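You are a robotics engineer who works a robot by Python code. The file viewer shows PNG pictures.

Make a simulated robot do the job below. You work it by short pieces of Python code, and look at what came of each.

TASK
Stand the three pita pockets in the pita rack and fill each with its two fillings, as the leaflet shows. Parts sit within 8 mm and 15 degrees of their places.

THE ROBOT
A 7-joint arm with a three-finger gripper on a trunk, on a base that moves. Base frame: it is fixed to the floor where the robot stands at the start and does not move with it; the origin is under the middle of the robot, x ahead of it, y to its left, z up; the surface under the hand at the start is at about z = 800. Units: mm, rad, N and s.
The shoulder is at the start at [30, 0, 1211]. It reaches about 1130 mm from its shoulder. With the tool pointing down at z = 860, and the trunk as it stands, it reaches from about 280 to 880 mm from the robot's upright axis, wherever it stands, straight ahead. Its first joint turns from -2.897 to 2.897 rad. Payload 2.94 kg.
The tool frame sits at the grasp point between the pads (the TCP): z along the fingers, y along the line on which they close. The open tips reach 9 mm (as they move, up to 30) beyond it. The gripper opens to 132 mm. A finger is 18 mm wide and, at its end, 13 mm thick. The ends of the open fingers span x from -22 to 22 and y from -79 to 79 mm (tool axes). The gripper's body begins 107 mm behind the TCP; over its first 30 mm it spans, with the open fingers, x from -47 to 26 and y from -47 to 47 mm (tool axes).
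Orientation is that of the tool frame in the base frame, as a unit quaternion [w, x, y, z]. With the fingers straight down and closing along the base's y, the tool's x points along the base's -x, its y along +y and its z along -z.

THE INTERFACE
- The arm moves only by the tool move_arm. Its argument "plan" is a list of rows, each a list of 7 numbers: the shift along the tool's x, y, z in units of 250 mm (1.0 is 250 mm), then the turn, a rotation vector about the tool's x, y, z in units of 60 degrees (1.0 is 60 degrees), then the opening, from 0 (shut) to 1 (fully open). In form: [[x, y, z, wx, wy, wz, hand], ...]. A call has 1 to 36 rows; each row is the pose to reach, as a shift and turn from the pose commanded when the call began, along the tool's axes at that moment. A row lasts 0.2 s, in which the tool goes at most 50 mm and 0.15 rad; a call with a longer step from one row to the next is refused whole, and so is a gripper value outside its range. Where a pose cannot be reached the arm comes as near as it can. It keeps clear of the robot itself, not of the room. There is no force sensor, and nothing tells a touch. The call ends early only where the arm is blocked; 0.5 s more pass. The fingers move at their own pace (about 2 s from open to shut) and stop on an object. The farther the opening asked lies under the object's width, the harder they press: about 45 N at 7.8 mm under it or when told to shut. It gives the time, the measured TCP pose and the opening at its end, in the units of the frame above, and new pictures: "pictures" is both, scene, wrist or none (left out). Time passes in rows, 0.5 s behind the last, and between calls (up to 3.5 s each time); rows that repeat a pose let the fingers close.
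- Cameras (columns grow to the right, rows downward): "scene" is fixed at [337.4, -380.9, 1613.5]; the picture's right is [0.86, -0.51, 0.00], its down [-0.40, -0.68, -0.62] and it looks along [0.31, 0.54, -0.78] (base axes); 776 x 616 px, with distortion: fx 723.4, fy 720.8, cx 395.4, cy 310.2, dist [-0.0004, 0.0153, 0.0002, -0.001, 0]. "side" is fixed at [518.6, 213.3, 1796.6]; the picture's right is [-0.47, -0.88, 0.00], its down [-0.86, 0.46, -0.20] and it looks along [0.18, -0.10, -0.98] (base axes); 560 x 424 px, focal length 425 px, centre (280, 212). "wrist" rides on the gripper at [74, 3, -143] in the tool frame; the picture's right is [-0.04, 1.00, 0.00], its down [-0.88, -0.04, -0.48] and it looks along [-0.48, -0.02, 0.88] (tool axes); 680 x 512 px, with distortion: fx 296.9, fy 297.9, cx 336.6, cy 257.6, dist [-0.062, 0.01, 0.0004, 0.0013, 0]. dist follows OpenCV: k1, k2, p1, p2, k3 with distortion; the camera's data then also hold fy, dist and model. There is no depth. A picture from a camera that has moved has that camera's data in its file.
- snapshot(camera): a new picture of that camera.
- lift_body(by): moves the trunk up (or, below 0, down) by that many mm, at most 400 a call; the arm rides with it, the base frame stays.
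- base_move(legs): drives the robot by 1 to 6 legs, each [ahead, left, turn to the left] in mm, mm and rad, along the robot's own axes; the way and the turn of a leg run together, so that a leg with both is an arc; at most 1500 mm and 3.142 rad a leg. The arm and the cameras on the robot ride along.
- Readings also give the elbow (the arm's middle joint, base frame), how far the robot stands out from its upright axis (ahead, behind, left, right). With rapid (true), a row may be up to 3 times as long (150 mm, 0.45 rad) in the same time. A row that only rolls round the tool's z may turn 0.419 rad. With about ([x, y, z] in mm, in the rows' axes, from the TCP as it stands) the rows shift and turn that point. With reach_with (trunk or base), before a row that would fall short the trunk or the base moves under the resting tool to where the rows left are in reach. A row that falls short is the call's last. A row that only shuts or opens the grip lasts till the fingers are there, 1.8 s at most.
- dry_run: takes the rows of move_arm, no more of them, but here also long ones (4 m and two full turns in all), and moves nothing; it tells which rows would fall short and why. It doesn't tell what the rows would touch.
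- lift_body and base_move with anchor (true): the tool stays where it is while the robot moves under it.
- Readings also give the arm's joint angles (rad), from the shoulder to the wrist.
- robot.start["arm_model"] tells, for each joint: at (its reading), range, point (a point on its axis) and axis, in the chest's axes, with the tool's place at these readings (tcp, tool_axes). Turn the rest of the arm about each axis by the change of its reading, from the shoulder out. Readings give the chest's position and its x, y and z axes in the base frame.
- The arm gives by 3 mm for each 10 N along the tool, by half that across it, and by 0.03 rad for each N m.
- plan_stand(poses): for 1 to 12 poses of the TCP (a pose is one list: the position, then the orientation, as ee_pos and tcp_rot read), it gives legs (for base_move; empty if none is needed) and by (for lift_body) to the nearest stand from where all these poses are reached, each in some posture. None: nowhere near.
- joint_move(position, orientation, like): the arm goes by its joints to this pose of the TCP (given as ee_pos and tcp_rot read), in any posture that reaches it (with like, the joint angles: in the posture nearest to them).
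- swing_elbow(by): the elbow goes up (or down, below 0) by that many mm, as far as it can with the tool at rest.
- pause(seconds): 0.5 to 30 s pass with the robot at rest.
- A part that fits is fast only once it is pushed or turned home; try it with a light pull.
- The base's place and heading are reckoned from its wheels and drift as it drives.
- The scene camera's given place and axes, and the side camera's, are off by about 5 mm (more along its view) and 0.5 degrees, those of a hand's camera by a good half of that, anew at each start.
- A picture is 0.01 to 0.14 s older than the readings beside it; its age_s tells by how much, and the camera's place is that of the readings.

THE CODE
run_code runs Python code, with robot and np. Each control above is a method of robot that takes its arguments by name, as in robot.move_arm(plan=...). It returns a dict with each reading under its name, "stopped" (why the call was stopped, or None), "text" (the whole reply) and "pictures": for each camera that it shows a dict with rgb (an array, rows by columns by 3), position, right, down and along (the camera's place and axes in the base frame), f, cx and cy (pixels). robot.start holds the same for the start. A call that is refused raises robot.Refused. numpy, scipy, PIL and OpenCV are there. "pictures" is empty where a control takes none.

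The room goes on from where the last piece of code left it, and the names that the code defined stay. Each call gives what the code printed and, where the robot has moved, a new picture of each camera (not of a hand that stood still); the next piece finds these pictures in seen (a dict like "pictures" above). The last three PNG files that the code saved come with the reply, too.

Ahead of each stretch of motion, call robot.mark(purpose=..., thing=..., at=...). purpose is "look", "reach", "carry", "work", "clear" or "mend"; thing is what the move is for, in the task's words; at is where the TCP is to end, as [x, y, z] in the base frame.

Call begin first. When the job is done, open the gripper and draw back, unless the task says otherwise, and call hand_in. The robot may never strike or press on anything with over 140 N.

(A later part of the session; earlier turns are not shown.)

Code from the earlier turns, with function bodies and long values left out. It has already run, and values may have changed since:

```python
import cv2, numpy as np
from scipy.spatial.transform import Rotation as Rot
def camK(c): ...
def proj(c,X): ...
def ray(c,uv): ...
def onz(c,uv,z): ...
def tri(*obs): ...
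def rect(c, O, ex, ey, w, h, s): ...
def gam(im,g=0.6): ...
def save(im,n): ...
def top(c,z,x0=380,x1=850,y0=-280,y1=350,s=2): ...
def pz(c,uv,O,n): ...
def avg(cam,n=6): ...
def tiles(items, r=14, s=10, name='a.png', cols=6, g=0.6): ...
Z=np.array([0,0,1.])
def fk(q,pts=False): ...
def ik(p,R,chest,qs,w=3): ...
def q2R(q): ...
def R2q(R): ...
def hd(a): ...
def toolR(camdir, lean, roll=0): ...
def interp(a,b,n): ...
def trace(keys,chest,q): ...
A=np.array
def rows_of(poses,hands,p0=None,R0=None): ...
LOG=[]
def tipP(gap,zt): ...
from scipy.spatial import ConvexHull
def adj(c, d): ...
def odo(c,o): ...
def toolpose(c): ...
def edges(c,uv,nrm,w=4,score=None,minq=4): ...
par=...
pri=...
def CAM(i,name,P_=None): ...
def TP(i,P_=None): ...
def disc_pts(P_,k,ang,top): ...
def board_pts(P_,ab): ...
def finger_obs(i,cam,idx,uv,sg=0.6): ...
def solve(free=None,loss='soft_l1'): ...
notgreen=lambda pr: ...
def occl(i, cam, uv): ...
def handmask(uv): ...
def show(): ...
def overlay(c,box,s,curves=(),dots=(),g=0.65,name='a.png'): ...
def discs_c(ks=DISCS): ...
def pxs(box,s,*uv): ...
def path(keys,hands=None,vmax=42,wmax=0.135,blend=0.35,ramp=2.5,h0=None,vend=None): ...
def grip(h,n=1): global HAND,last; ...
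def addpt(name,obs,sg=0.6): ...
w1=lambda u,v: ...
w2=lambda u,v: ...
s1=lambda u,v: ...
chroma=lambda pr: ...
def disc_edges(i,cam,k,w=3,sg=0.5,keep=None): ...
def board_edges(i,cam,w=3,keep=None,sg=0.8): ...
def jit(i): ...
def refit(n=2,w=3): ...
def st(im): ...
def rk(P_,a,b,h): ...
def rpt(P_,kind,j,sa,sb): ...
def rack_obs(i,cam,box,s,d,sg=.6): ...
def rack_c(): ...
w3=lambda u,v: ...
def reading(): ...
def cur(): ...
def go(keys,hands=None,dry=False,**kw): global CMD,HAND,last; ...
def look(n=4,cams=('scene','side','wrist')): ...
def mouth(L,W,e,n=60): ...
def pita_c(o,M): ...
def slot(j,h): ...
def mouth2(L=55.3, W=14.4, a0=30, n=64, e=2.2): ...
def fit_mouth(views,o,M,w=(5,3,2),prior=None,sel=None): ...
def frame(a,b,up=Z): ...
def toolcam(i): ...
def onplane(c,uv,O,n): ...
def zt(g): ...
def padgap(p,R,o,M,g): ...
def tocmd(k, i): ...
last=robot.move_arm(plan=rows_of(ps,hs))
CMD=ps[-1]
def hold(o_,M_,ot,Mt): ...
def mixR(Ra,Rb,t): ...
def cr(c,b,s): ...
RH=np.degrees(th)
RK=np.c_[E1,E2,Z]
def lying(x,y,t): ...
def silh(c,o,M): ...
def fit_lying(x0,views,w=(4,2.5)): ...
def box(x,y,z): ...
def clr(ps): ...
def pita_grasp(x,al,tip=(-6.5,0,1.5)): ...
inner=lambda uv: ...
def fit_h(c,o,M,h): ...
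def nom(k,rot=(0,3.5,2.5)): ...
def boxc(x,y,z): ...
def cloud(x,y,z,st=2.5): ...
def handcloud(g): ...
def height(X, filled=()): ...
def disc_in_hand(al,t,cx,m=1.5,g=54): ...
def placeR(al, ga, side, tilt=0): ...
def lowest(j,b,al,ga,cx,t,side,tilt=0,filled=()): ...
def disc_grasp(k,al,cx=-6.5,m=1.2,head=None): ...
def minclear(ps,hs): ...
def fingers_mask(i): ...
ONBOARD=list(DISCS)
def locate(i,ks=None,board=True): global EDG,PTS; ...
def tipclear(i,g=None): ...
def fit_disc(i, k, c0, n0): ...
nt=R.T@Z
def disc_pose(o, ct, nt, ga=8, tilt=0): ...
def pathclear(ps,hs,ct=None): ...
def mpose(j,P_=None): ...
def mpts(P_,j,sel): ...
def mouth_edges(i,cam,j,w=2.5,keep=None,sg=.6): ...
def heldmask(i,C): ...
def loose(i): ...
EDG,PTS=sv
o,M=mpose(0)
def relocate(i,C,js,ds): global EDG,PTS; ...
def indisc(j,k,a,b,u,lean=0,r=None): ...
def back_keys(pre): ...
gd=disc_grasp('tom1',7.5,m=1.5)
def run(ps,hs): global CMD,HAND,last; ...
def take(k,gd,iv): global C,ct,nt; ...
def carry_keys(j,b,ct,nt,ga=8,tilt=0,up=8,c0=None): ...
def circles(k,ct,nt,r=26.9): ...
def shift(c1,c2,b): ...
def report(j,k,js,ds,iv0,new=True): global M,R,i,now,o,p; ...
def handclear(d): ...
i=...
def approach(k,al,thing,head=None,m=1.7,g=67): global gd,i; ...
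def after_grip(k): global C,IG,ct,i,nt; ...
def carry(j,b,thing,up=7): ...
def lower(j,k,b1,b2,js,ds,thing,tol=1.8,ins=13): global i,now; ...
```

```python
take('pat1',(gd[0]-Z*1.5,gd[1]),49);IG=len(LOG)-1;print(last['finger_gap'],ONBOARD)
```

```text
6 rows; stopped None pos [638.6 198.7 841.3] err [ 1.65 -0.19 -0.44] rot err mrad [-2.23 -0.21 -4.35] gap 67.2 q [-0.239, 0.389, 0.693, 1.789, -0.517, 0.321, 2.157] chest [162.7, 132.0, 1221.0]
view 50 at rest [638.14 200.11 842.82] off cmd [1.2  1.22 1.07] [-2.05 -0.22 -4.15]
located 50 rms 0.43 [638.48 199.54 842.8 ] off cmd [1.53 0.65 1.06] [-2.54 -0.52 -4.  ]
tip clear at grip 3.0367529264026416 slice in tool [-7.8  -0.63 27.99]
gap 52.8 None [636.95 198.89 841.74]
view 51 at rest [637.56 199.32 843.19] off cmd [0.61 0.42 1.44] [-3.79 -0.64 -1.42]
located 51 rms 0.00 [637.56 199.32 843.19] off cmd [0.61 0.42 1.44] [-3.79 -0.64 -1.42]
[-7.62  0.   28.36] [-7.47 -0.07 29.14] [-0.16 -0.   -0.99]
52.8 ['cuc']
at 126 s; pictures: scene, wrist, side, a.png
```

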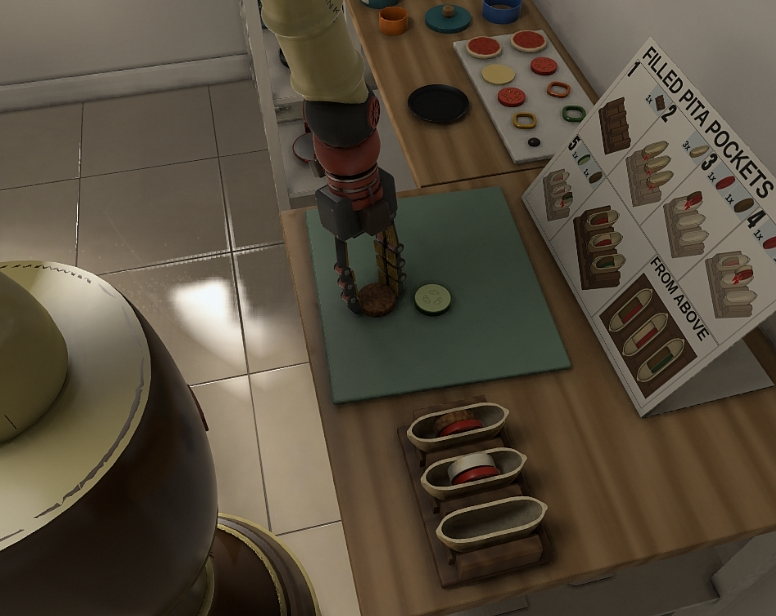

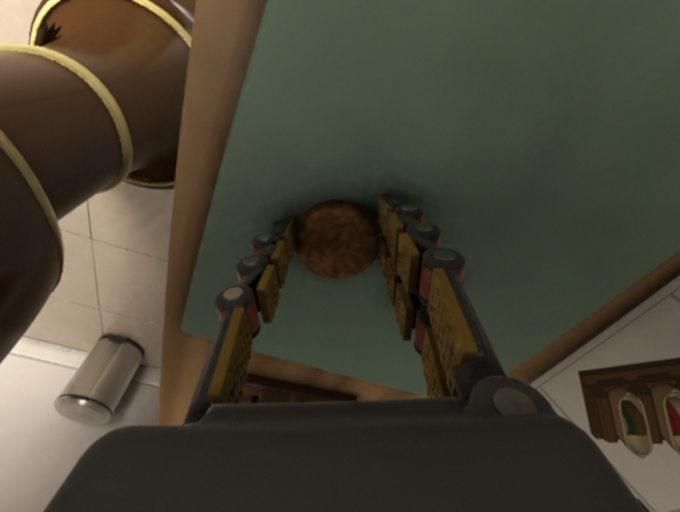

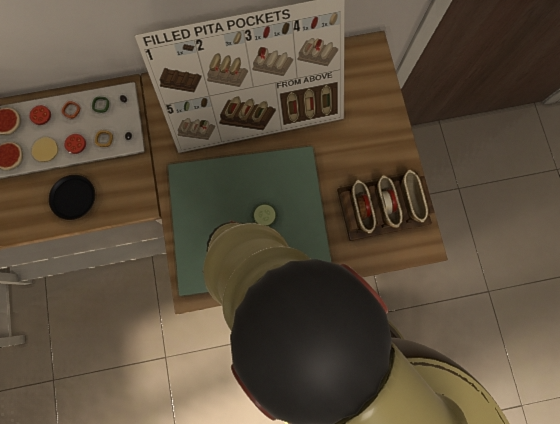

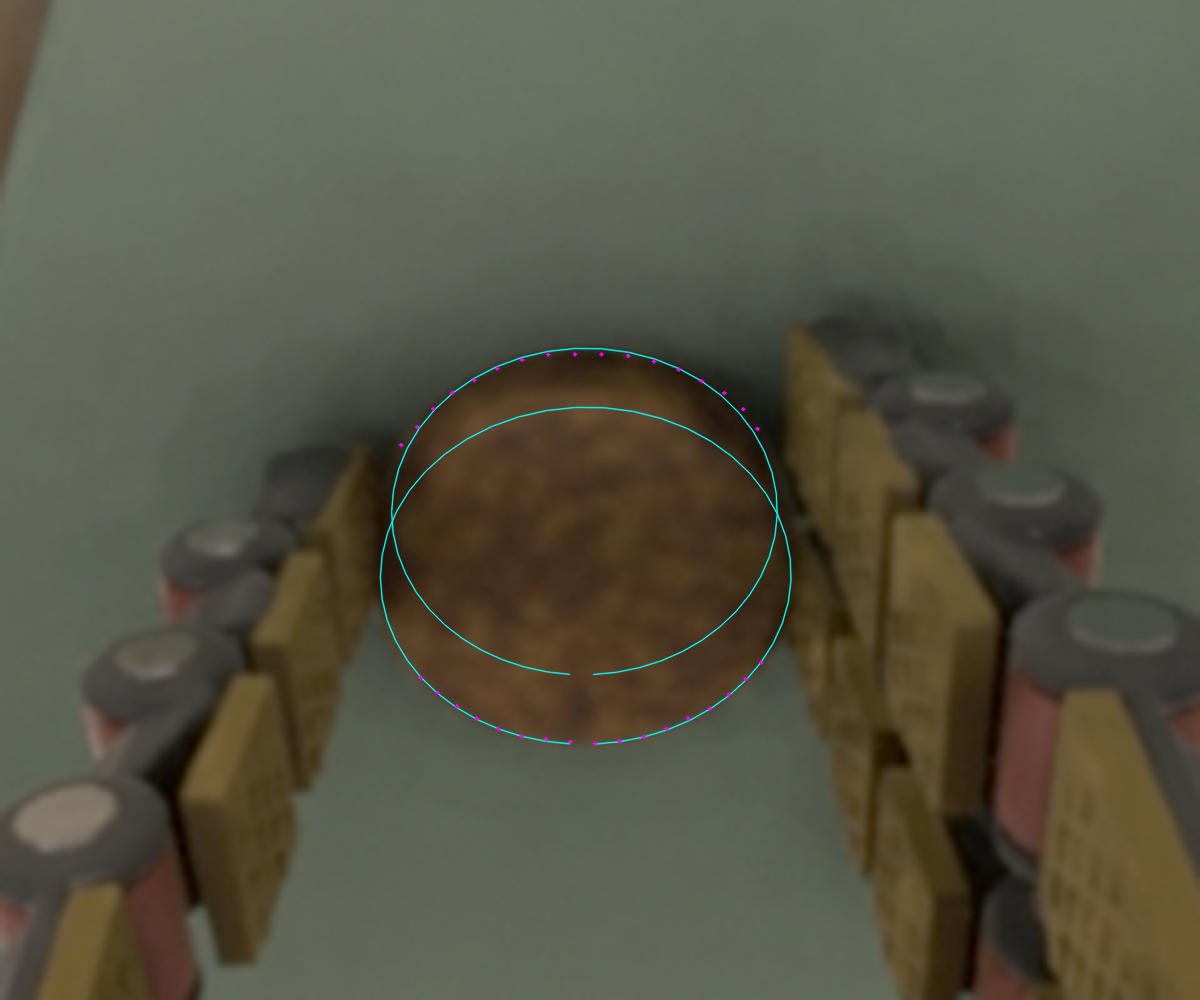

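```python
ct=A([-7.6,0,28.5]);C=circles('pat1',ct,nt,r=26.5)
if carry(2,3,'patty',7): report(2,'pat1',(1,2),['cuc'],IG)
```

```text
[(-8, -13), (9, 2), (30, 21), (40, 29), (45, 33), (51, 37), (56, 42), (63, 47), (72, 39), (47, 22), (43, 19), (56, 34), (45, 18), (41, 14), (37, 32), (31, 12), (25, 7)] every row is in reach (np.float64(224.0130196506499), np.float64(76.38740551556805))
17 rows None err [ 0.49 -3.53  0.09] gap 52.8 q [1.091, 1.005, 0.518, 1.129, 0.803, 1.756, 0.199]
view 52 at rest [ 569.02 -193.69  910.53] off cmd [-0.89 -3.32  1.12] [-2.09  1.39  1.23]
rms 0.44 off cmd [ 1.11 -4.3   0.33]
shift in grip (array([-0.15,  0.15]), 0.87) slice in pocket frame [-0.7   1.71 34.1 ] normal [ 0.   -1.    0.03]
at 130 s; pictures: scene, wrist, side, a.png, b.png
```

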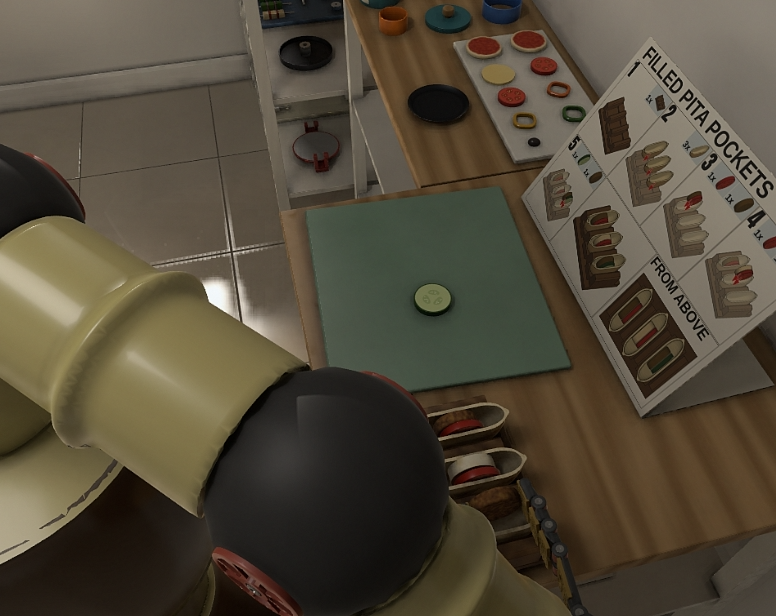

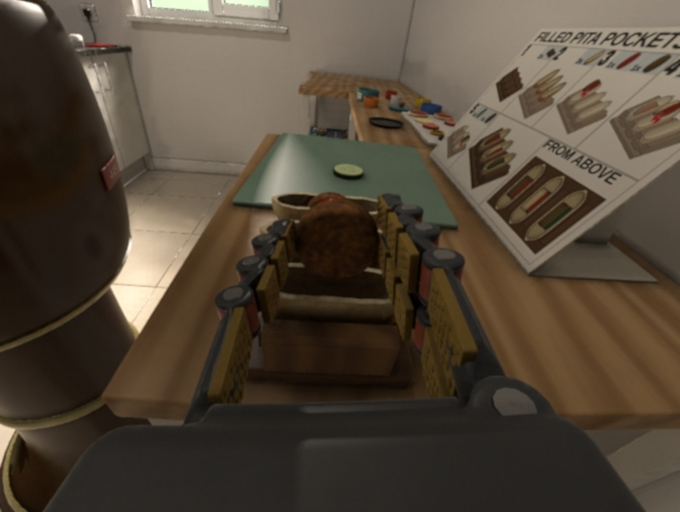

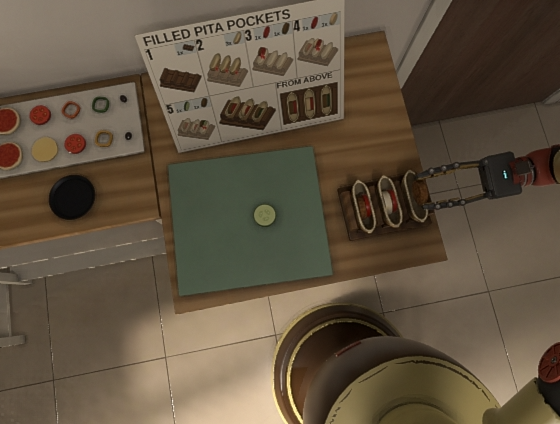

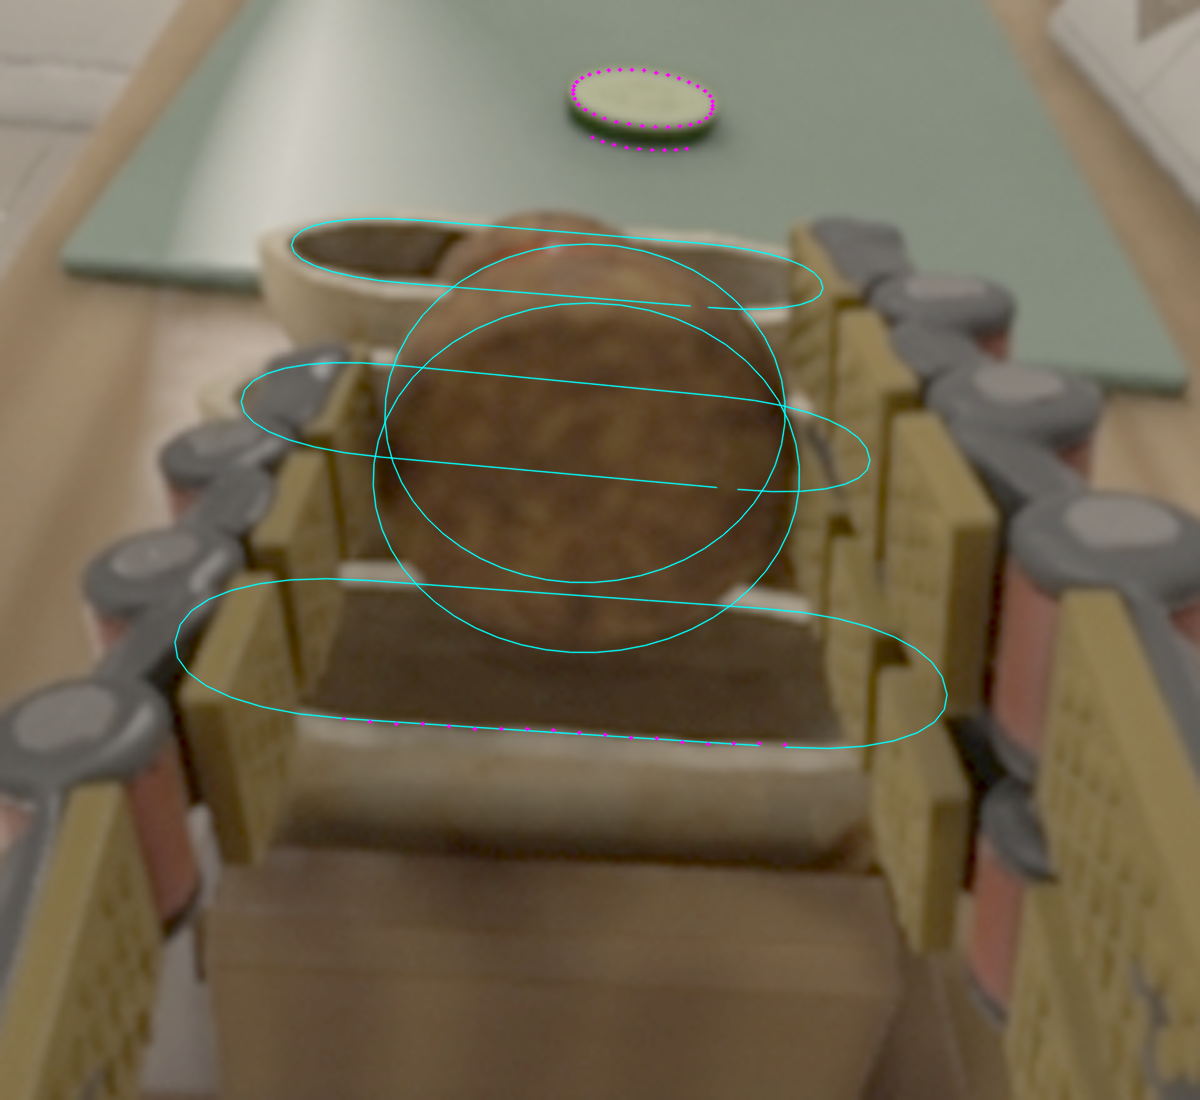

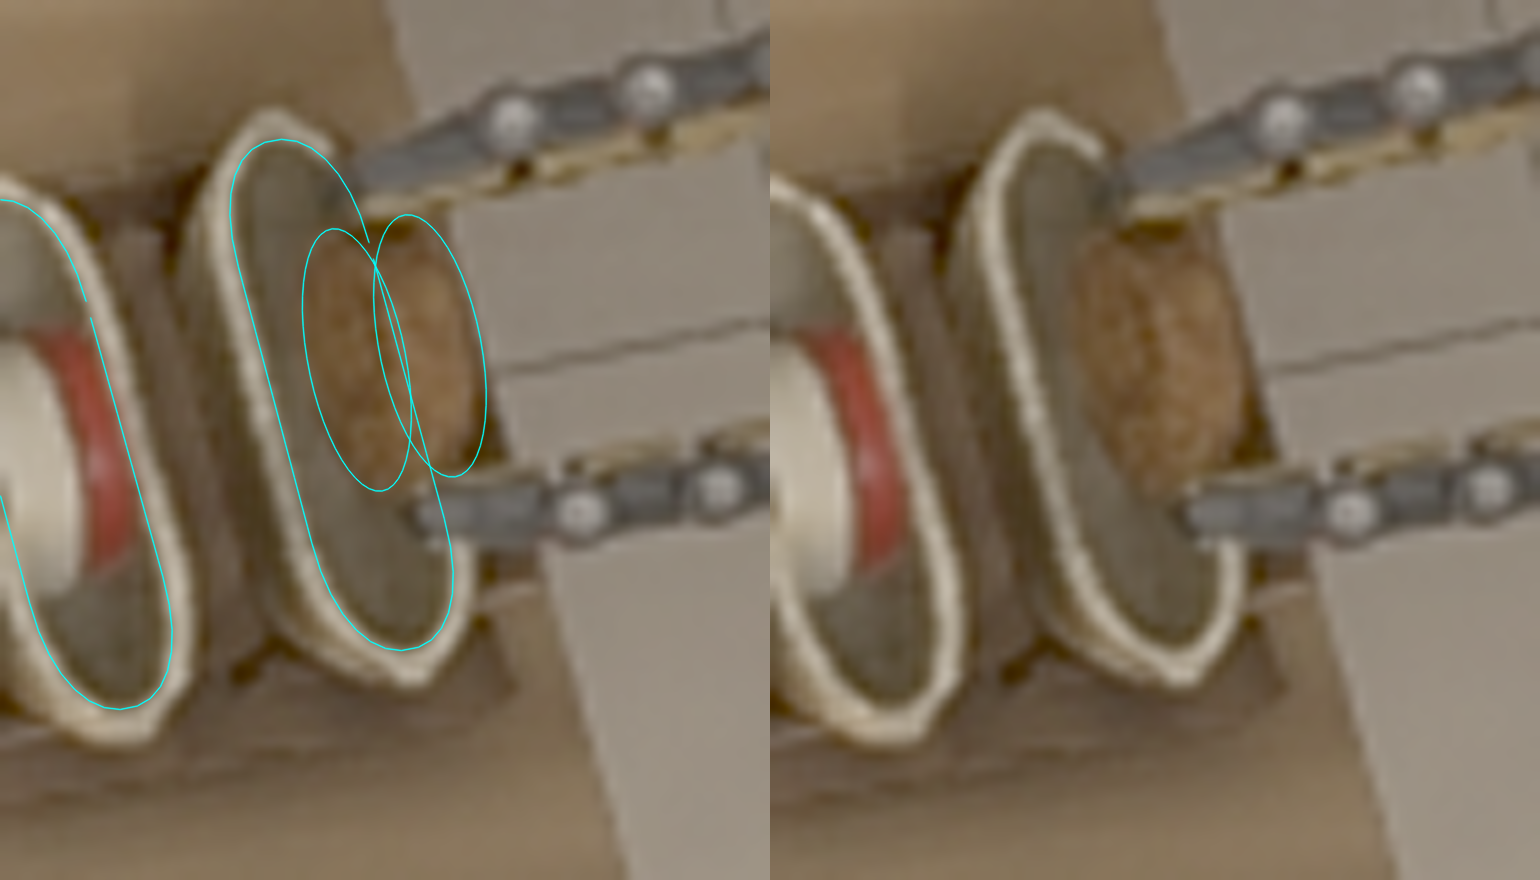

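```python
lower(2,'pat1',3.2,5.3,(1,2),['cuc'],'patty',tol=1.9,ins=13)
```

```text
now [-0.59  0.68 34.14] hand clear 2.9
6 rows; stopped None pos [ 572.5 -186.6  888.7] err [ 0.72 -0.5   0.43] rot err mrad [-2.74  1.34  1.79] gap 52.8 q [1.084, 1.044, 0.522, 1.108, 0.806, 1.742, 0.188] chest [161.4, 125.1, 1211.2]
view 53 at rest [ 572.63 -187.39  890.18] off cmd [ 0.84 -1.29  1.91] [-1.65  1.47  0.3 ]
rms 0.50 off cmd [ 1.5  -1.9   0.52]
shift in grip (array([-0.15,  0.15]), 0.86) slice in pocket frame [ 0.21  8.12 12.96] normal [ 0.   -1.    0.03]
in rack axes [ 0.34  7.72 13.2 ]
NOT released
at 132 s; pictures: scene, wrist, side, a.png, b.png
```

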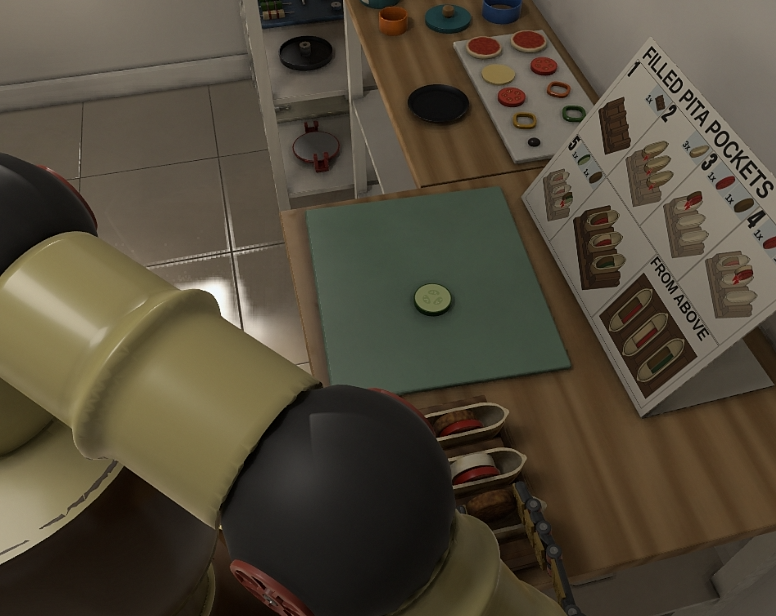

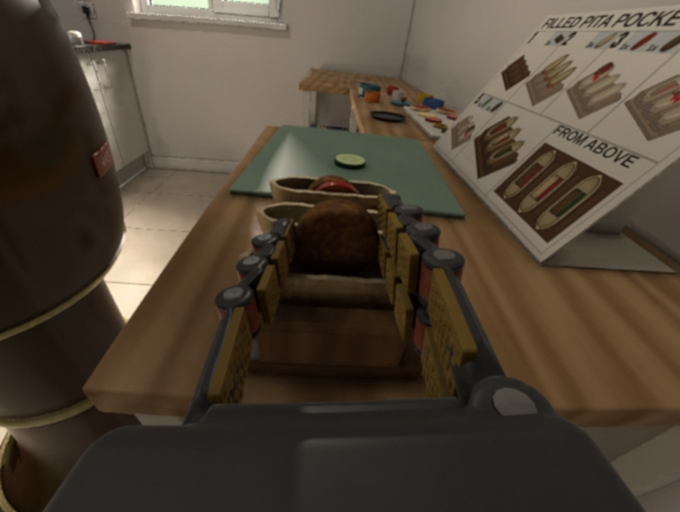

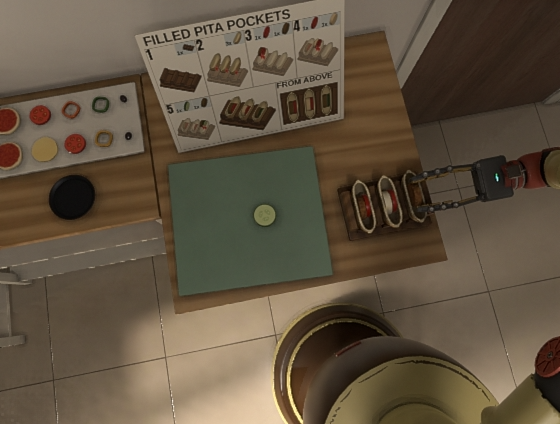

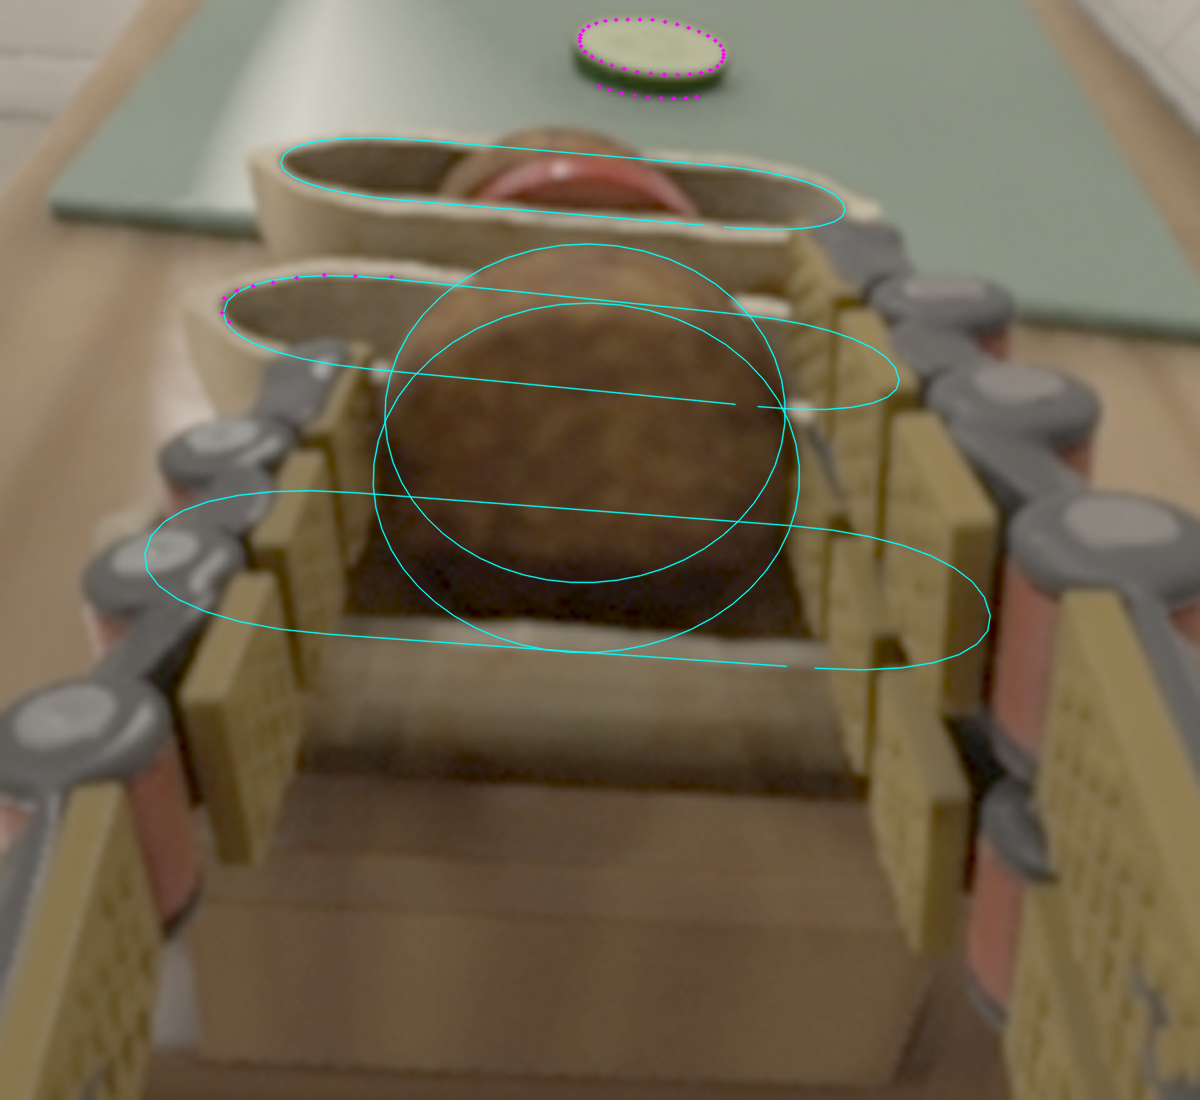

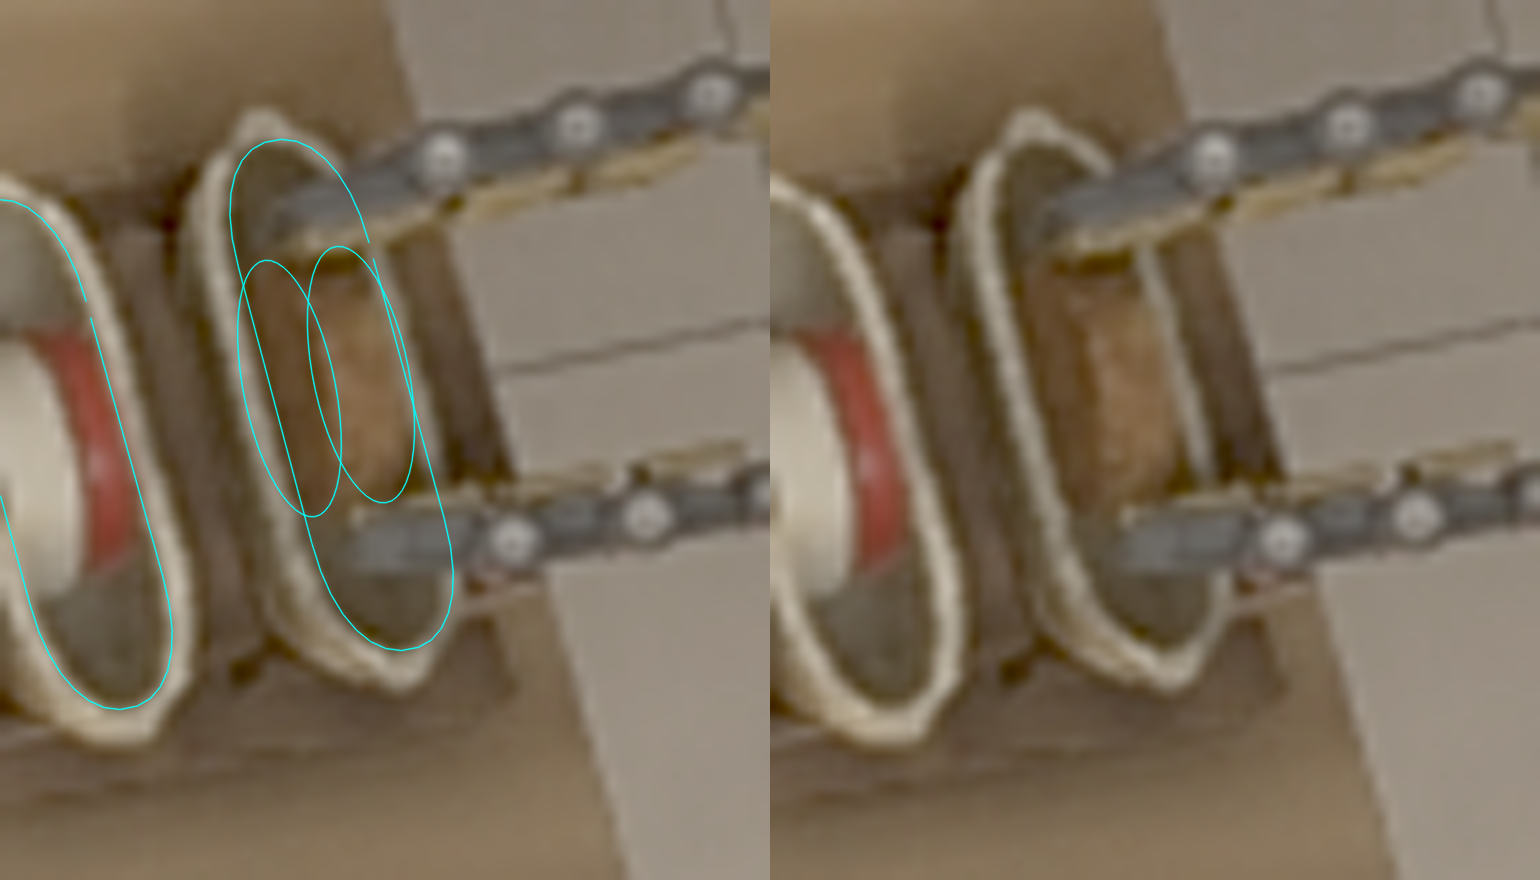

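```python
robot.mark(purpose='clear',thing='patty',at=(CMD[0]+Z*35).tolist())
grip(63/132);i=look()
u0=int(proj(CAM(i,'side'),o)[0]);im=overlay(CAM(i,'wrist'),(230,190,450,320),5,[],name=None,g=.45);im2=overlay(CAM(i,'side'),(u0-30,168,u0+30,233),10,[],name=None,g=.5);save(np.hstack([im,im2]),'c.png')
```

```text
gap 63.3 None [ 571.78 -186.1   888.27]
view 54 at rest [ 573.71 -185.49  888.8 ] off cmd [1.92 0.61 0.52] [-0.35  4.51 -0.23]
at 133 s; pictures: scene, wrist, side, c.png
```

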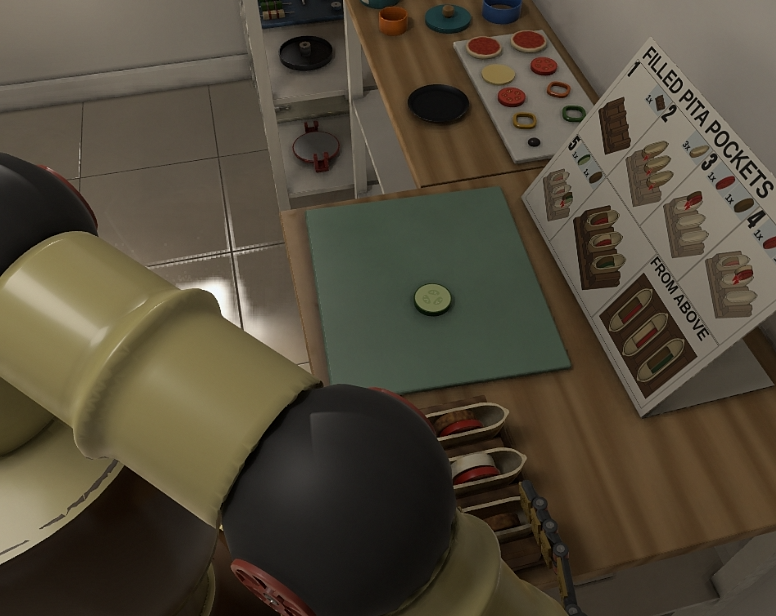

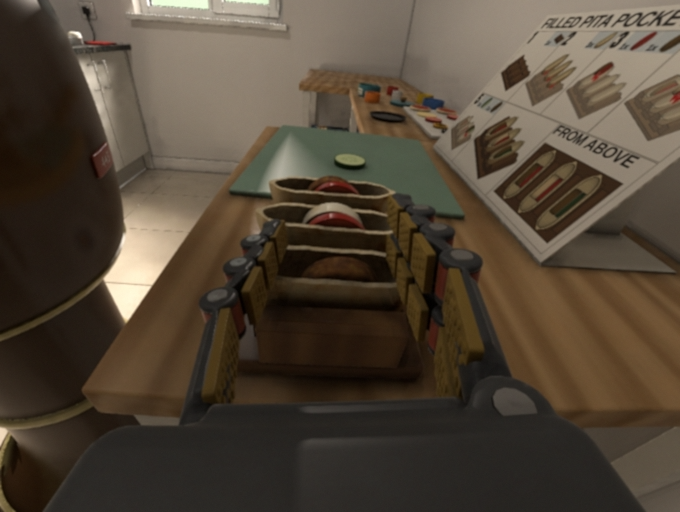

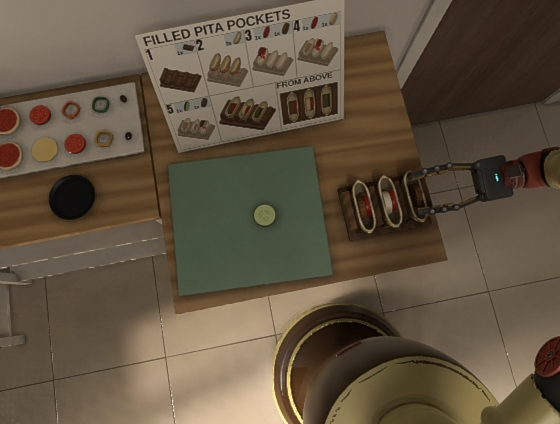

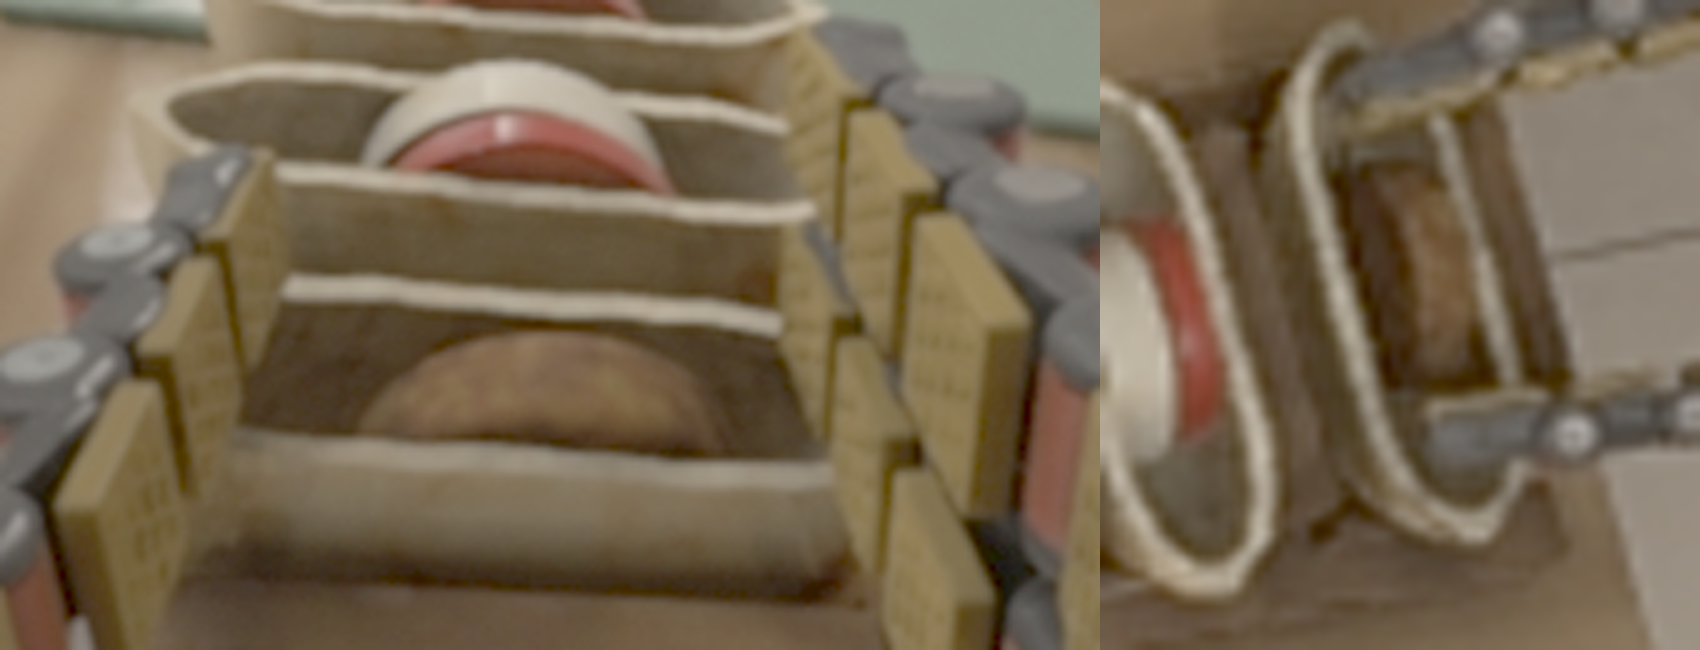

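```python
sc=CAM(54,'scene');sd=CAM(54,'side');wr=CAM(54,'wrist')
save(np.hstack([overlay(sc,(470,485,550,555),10,[],name=None,g=.5),overlay(sd,(392,162,442,232),10,[],name=None,g=.5)]),'a.png')
overlay(wr,(270,225,410,315),10,[],name='b.png',g=.4)
```

```text
at 133 s; pictures: a.png, b.png
```

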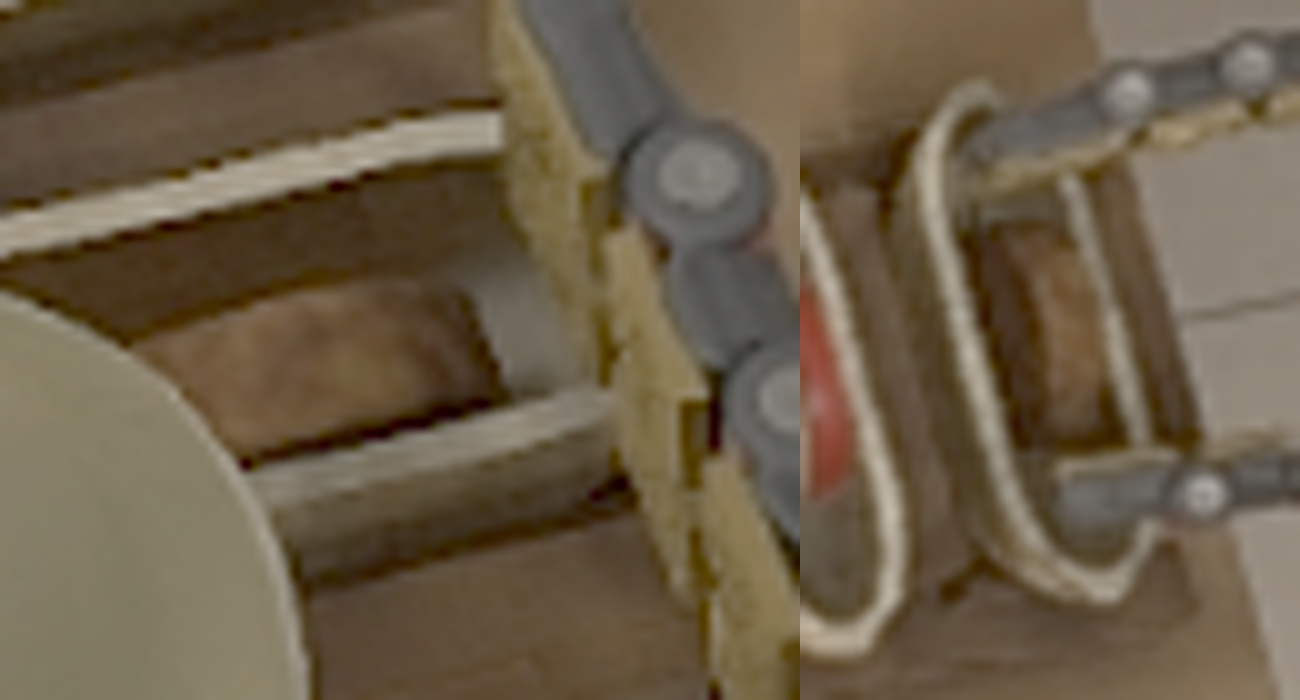

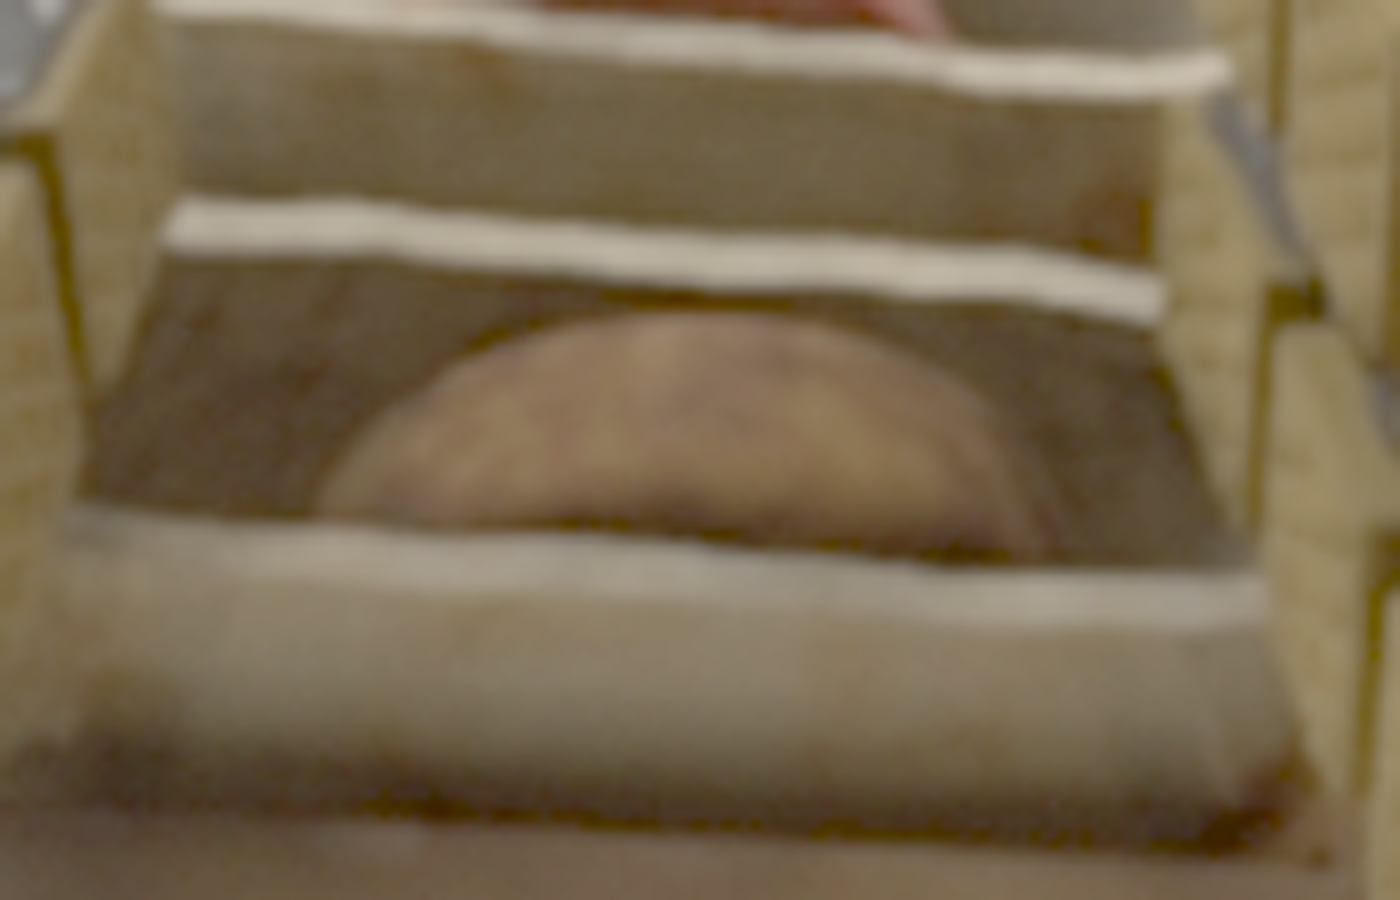

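```python
i=54
def maskC(i,cam,Cs,dil=7):
    c=CAM(i,cam);m=np.zeros(c['rgb'].shape[:2],np.uint8)
    for X in Cs:
        uv=proj(c,X);cv2.fillConvexPoly(m,uv[ConvexHull(uv).vertices].astype(np.int32),1)
    m=cv2.dilate(m,np.ones((dil,dil),np.uint8))
    return lambda uv:m[np.clip(uv[:,1],0,m.shape[0]-1).astype(int),np.clip(uv[:,0],0,m.shape[1]-1).astype(int)]==0
fm=fingers_mask(i);loose(i)
fill=[np.concatenate(indisc(0,'pat2',0,6,-21,r=27)+indisc(0,'tom1',0,-7,-21,r=27)),np.concatenate(indisc(1,'chee',0,6,-21,r=27)+indisc(1,'tom2',0,-7,-21,r=27))]
fl=maskC(i,'wrist',fill)
m2old=par['m2'].copy();par['m2']=par['m2']+A([0,2,0,-.03,0,0])
print(pri['m2'])
sv=(EDG,PTS)
for w in (4,3,2):
    EDG,PTS=[],[]
    for j in (0,1):mouth_edges(i,'wrist',j,w,lambda uv:fm(uv)&fl(uv))
    disc_edges(i,'wrist','cuc',w=w,keep=fm,sg=.8)
    mouth_edges(i,'wrist',2,w,fm)
    mouth_edges(i,'side',2,min(w,2),lambda uv:(uv[:,0]<411+(uv[:,1]-172)*.22)|(uv[:,1]>217))
    mouth_edges(i,'scene',2,min(w,2.5),lambda uv:(uv[:,0]>474+(uv[:,1]-512)*1.2)&(uv[:,0]<517+(uv[:,1]-500)*.4))
    r=solve(['j%d'%i,'m2'])
print(r,par['m2'],m2old,par['j54'])
E_={c:[e[3] for e in EDG if e[1]==c] for c in('wrist','side','scene')};EDG,PTS=sv
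p,R=TP(i);print(RK.T@(p-CMD[0]))
def show3(i,cur,name='a.png'):
    a=overlay(CAM(i,'scene'),(460,485,550,555),8,cur,name=None,g=.5);b=overlay(CAM(i,'side'),(392,162,442,232),8,cur,name=None,g=.5);c=overlay(CAM(i,'wrist'),(270,235,410,295),8,cur,name=None,g=.4)
    save(np.vstack([np.hstack([a,b]),c]),name)
show3(54,[mpts(par,2,np.arange(64))]+indisc(2,'pat1',0,0,-25,lean=12,r=26))
```

```text
(array([0., 0., 0., 0., 0., 0.]), array([3.  , 3.  , 1.5 , 0.02, 0.03, 0.02]))
0.6416805646785905 [-0.08 -0.05  1.35  0.01  0.   -0.01] [-0.15  0.16  0.94  0.03  0.   -0.01] [ 0.32  1.77 -2.42 -0.    0.    0.  ]
[ 1.94 -1.83  0.67]
at 133 s; pictures: a.png
```

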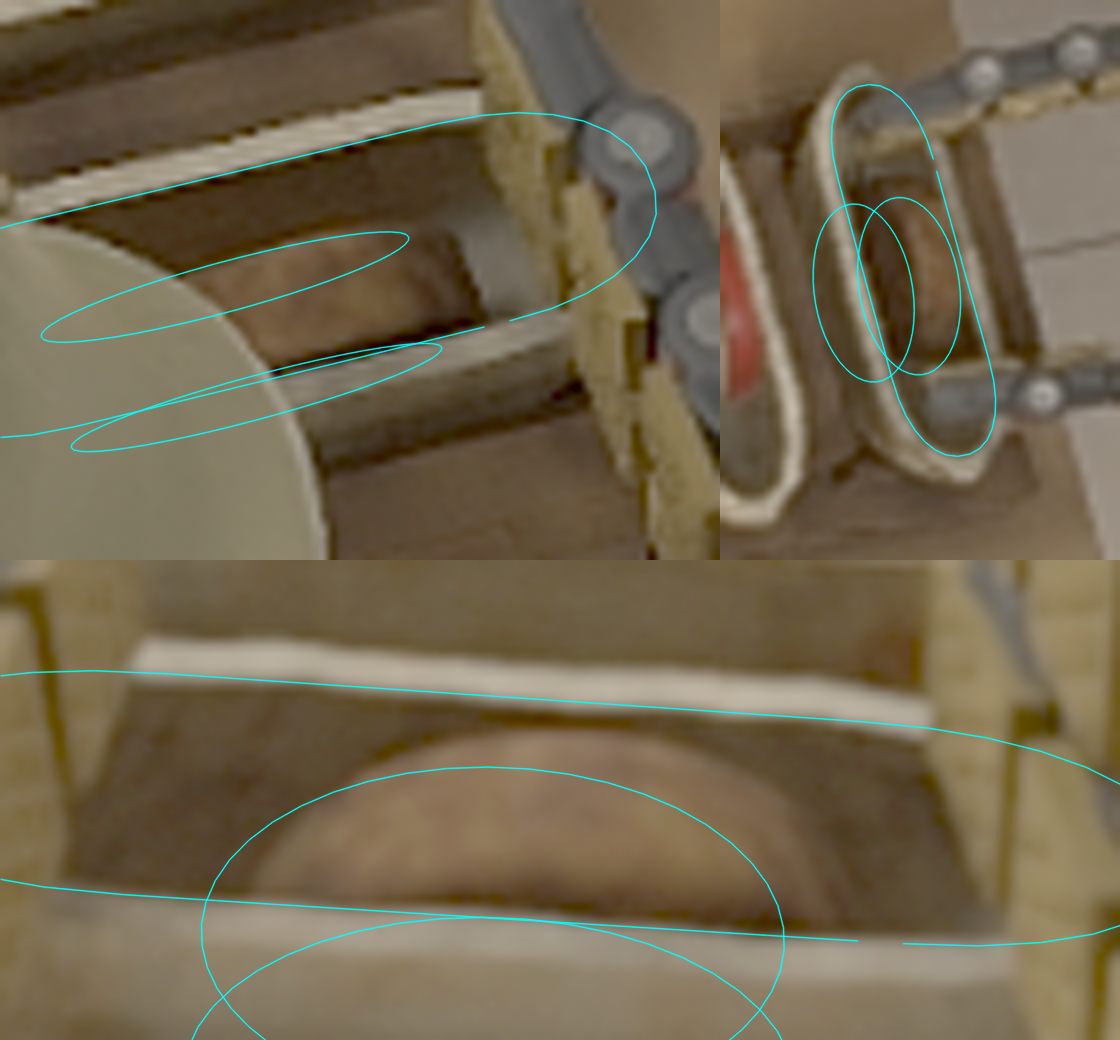

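```python
from scipy.optimize import least_squares
def px(L,x0,y0,s=10):return (A(L,float)+.5)/s-.5+[x0,y0]
obs={'wrist':px([(320,510),(380,420),(450,365),(550,322),(700,308),(850,330),(950,375),(1010,440),(1050,540)],270,225),
'scene':px([(140,350),(230,312),(300,290),(380,275),(440,280),(470,295),(500,380)],470,485)}
sideedge=px([(210,245),(230,300),(245,350),(240,420)],392,162)
def slicepts(j,x,th,r=27,rr=3,n=120):
    o,M=mpose(j);c=o+RK@x[:3];Mx=RK@Rot.from_euler('xz',np.radians(x[3:5])).as_matrix();a_=np.linspace(0,2*np.pi,n);out=[]
    for s in(1,-1):
        for ph in(0,45,90):
            q=r-rr+rr*np.cos(np.radians(ph));y=s*(th/2-rr+rr*np.sin(np.radians(ph)));out.append(c+np.c_[q*np.cos(a_),y+0*a_,q*np.sin(a_)]@Mx.T)
    return out
def hulld(uv,q):
    h=ConvexHull(uv);return (q@h.equations[:,:2].T+h.equations[:,2]).max(1)
def res(x):
    S=slicepts(2,x,14.6);X=np.concatenate(S);r=[hulld(proj(CAM(54,c),X),obs[c])*wt for c,wt in(('wrist',1),('scene',2))]
    r.append(hulld(proj(CAM(54,'side'),S[1]),sideedge)*1.5);r.append([(x[3]-12)/6,x[4]/3]);return np.concatenate(r)
s_=least_squares(res,[3,0,-22,12,0]);x=s_.x;print(x,res(x));print(np.sqrt(np.diag(np.linalg.inv(s_.jac.T@s_.jac))))
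S=slicepts(2,x,14.6);Y=(np.concatenate(S)-mpose(2)[0])@RK;print('top',Y[Y[:,2].argmax()],'rightmost',Y[Y[:,1].argmin()],'leftmost',Y[Y[:,1].argmax()],'bottom',Y[Y[:,2].argmin()])
show3(54,[mpts(par,2,np.arange(64)),S[1],S[4]])
```

```text
[  4.2   -3.03 -19.48   6.43   1.91] [-0.93 -0.03  0.56  0.98  0.52  0.57  0.65 -0.24 -1.63 -1.43 -0.76 -0.3
  0.11 -0.44  0.75 -0.3   0.24 -1.47 -1.19 -1.37 -0.93  0.64]
[0.3  1.04 0.46 2.7  1.13]
top [ 3.8  -1.79  7.83] rightmost [ -2.03 -13.08   2.64] leftmost [ 11.04   7.02 -41.42] bottom [  3.89  -4.29 -46.79]
at 133 s; pictures: a.png
```

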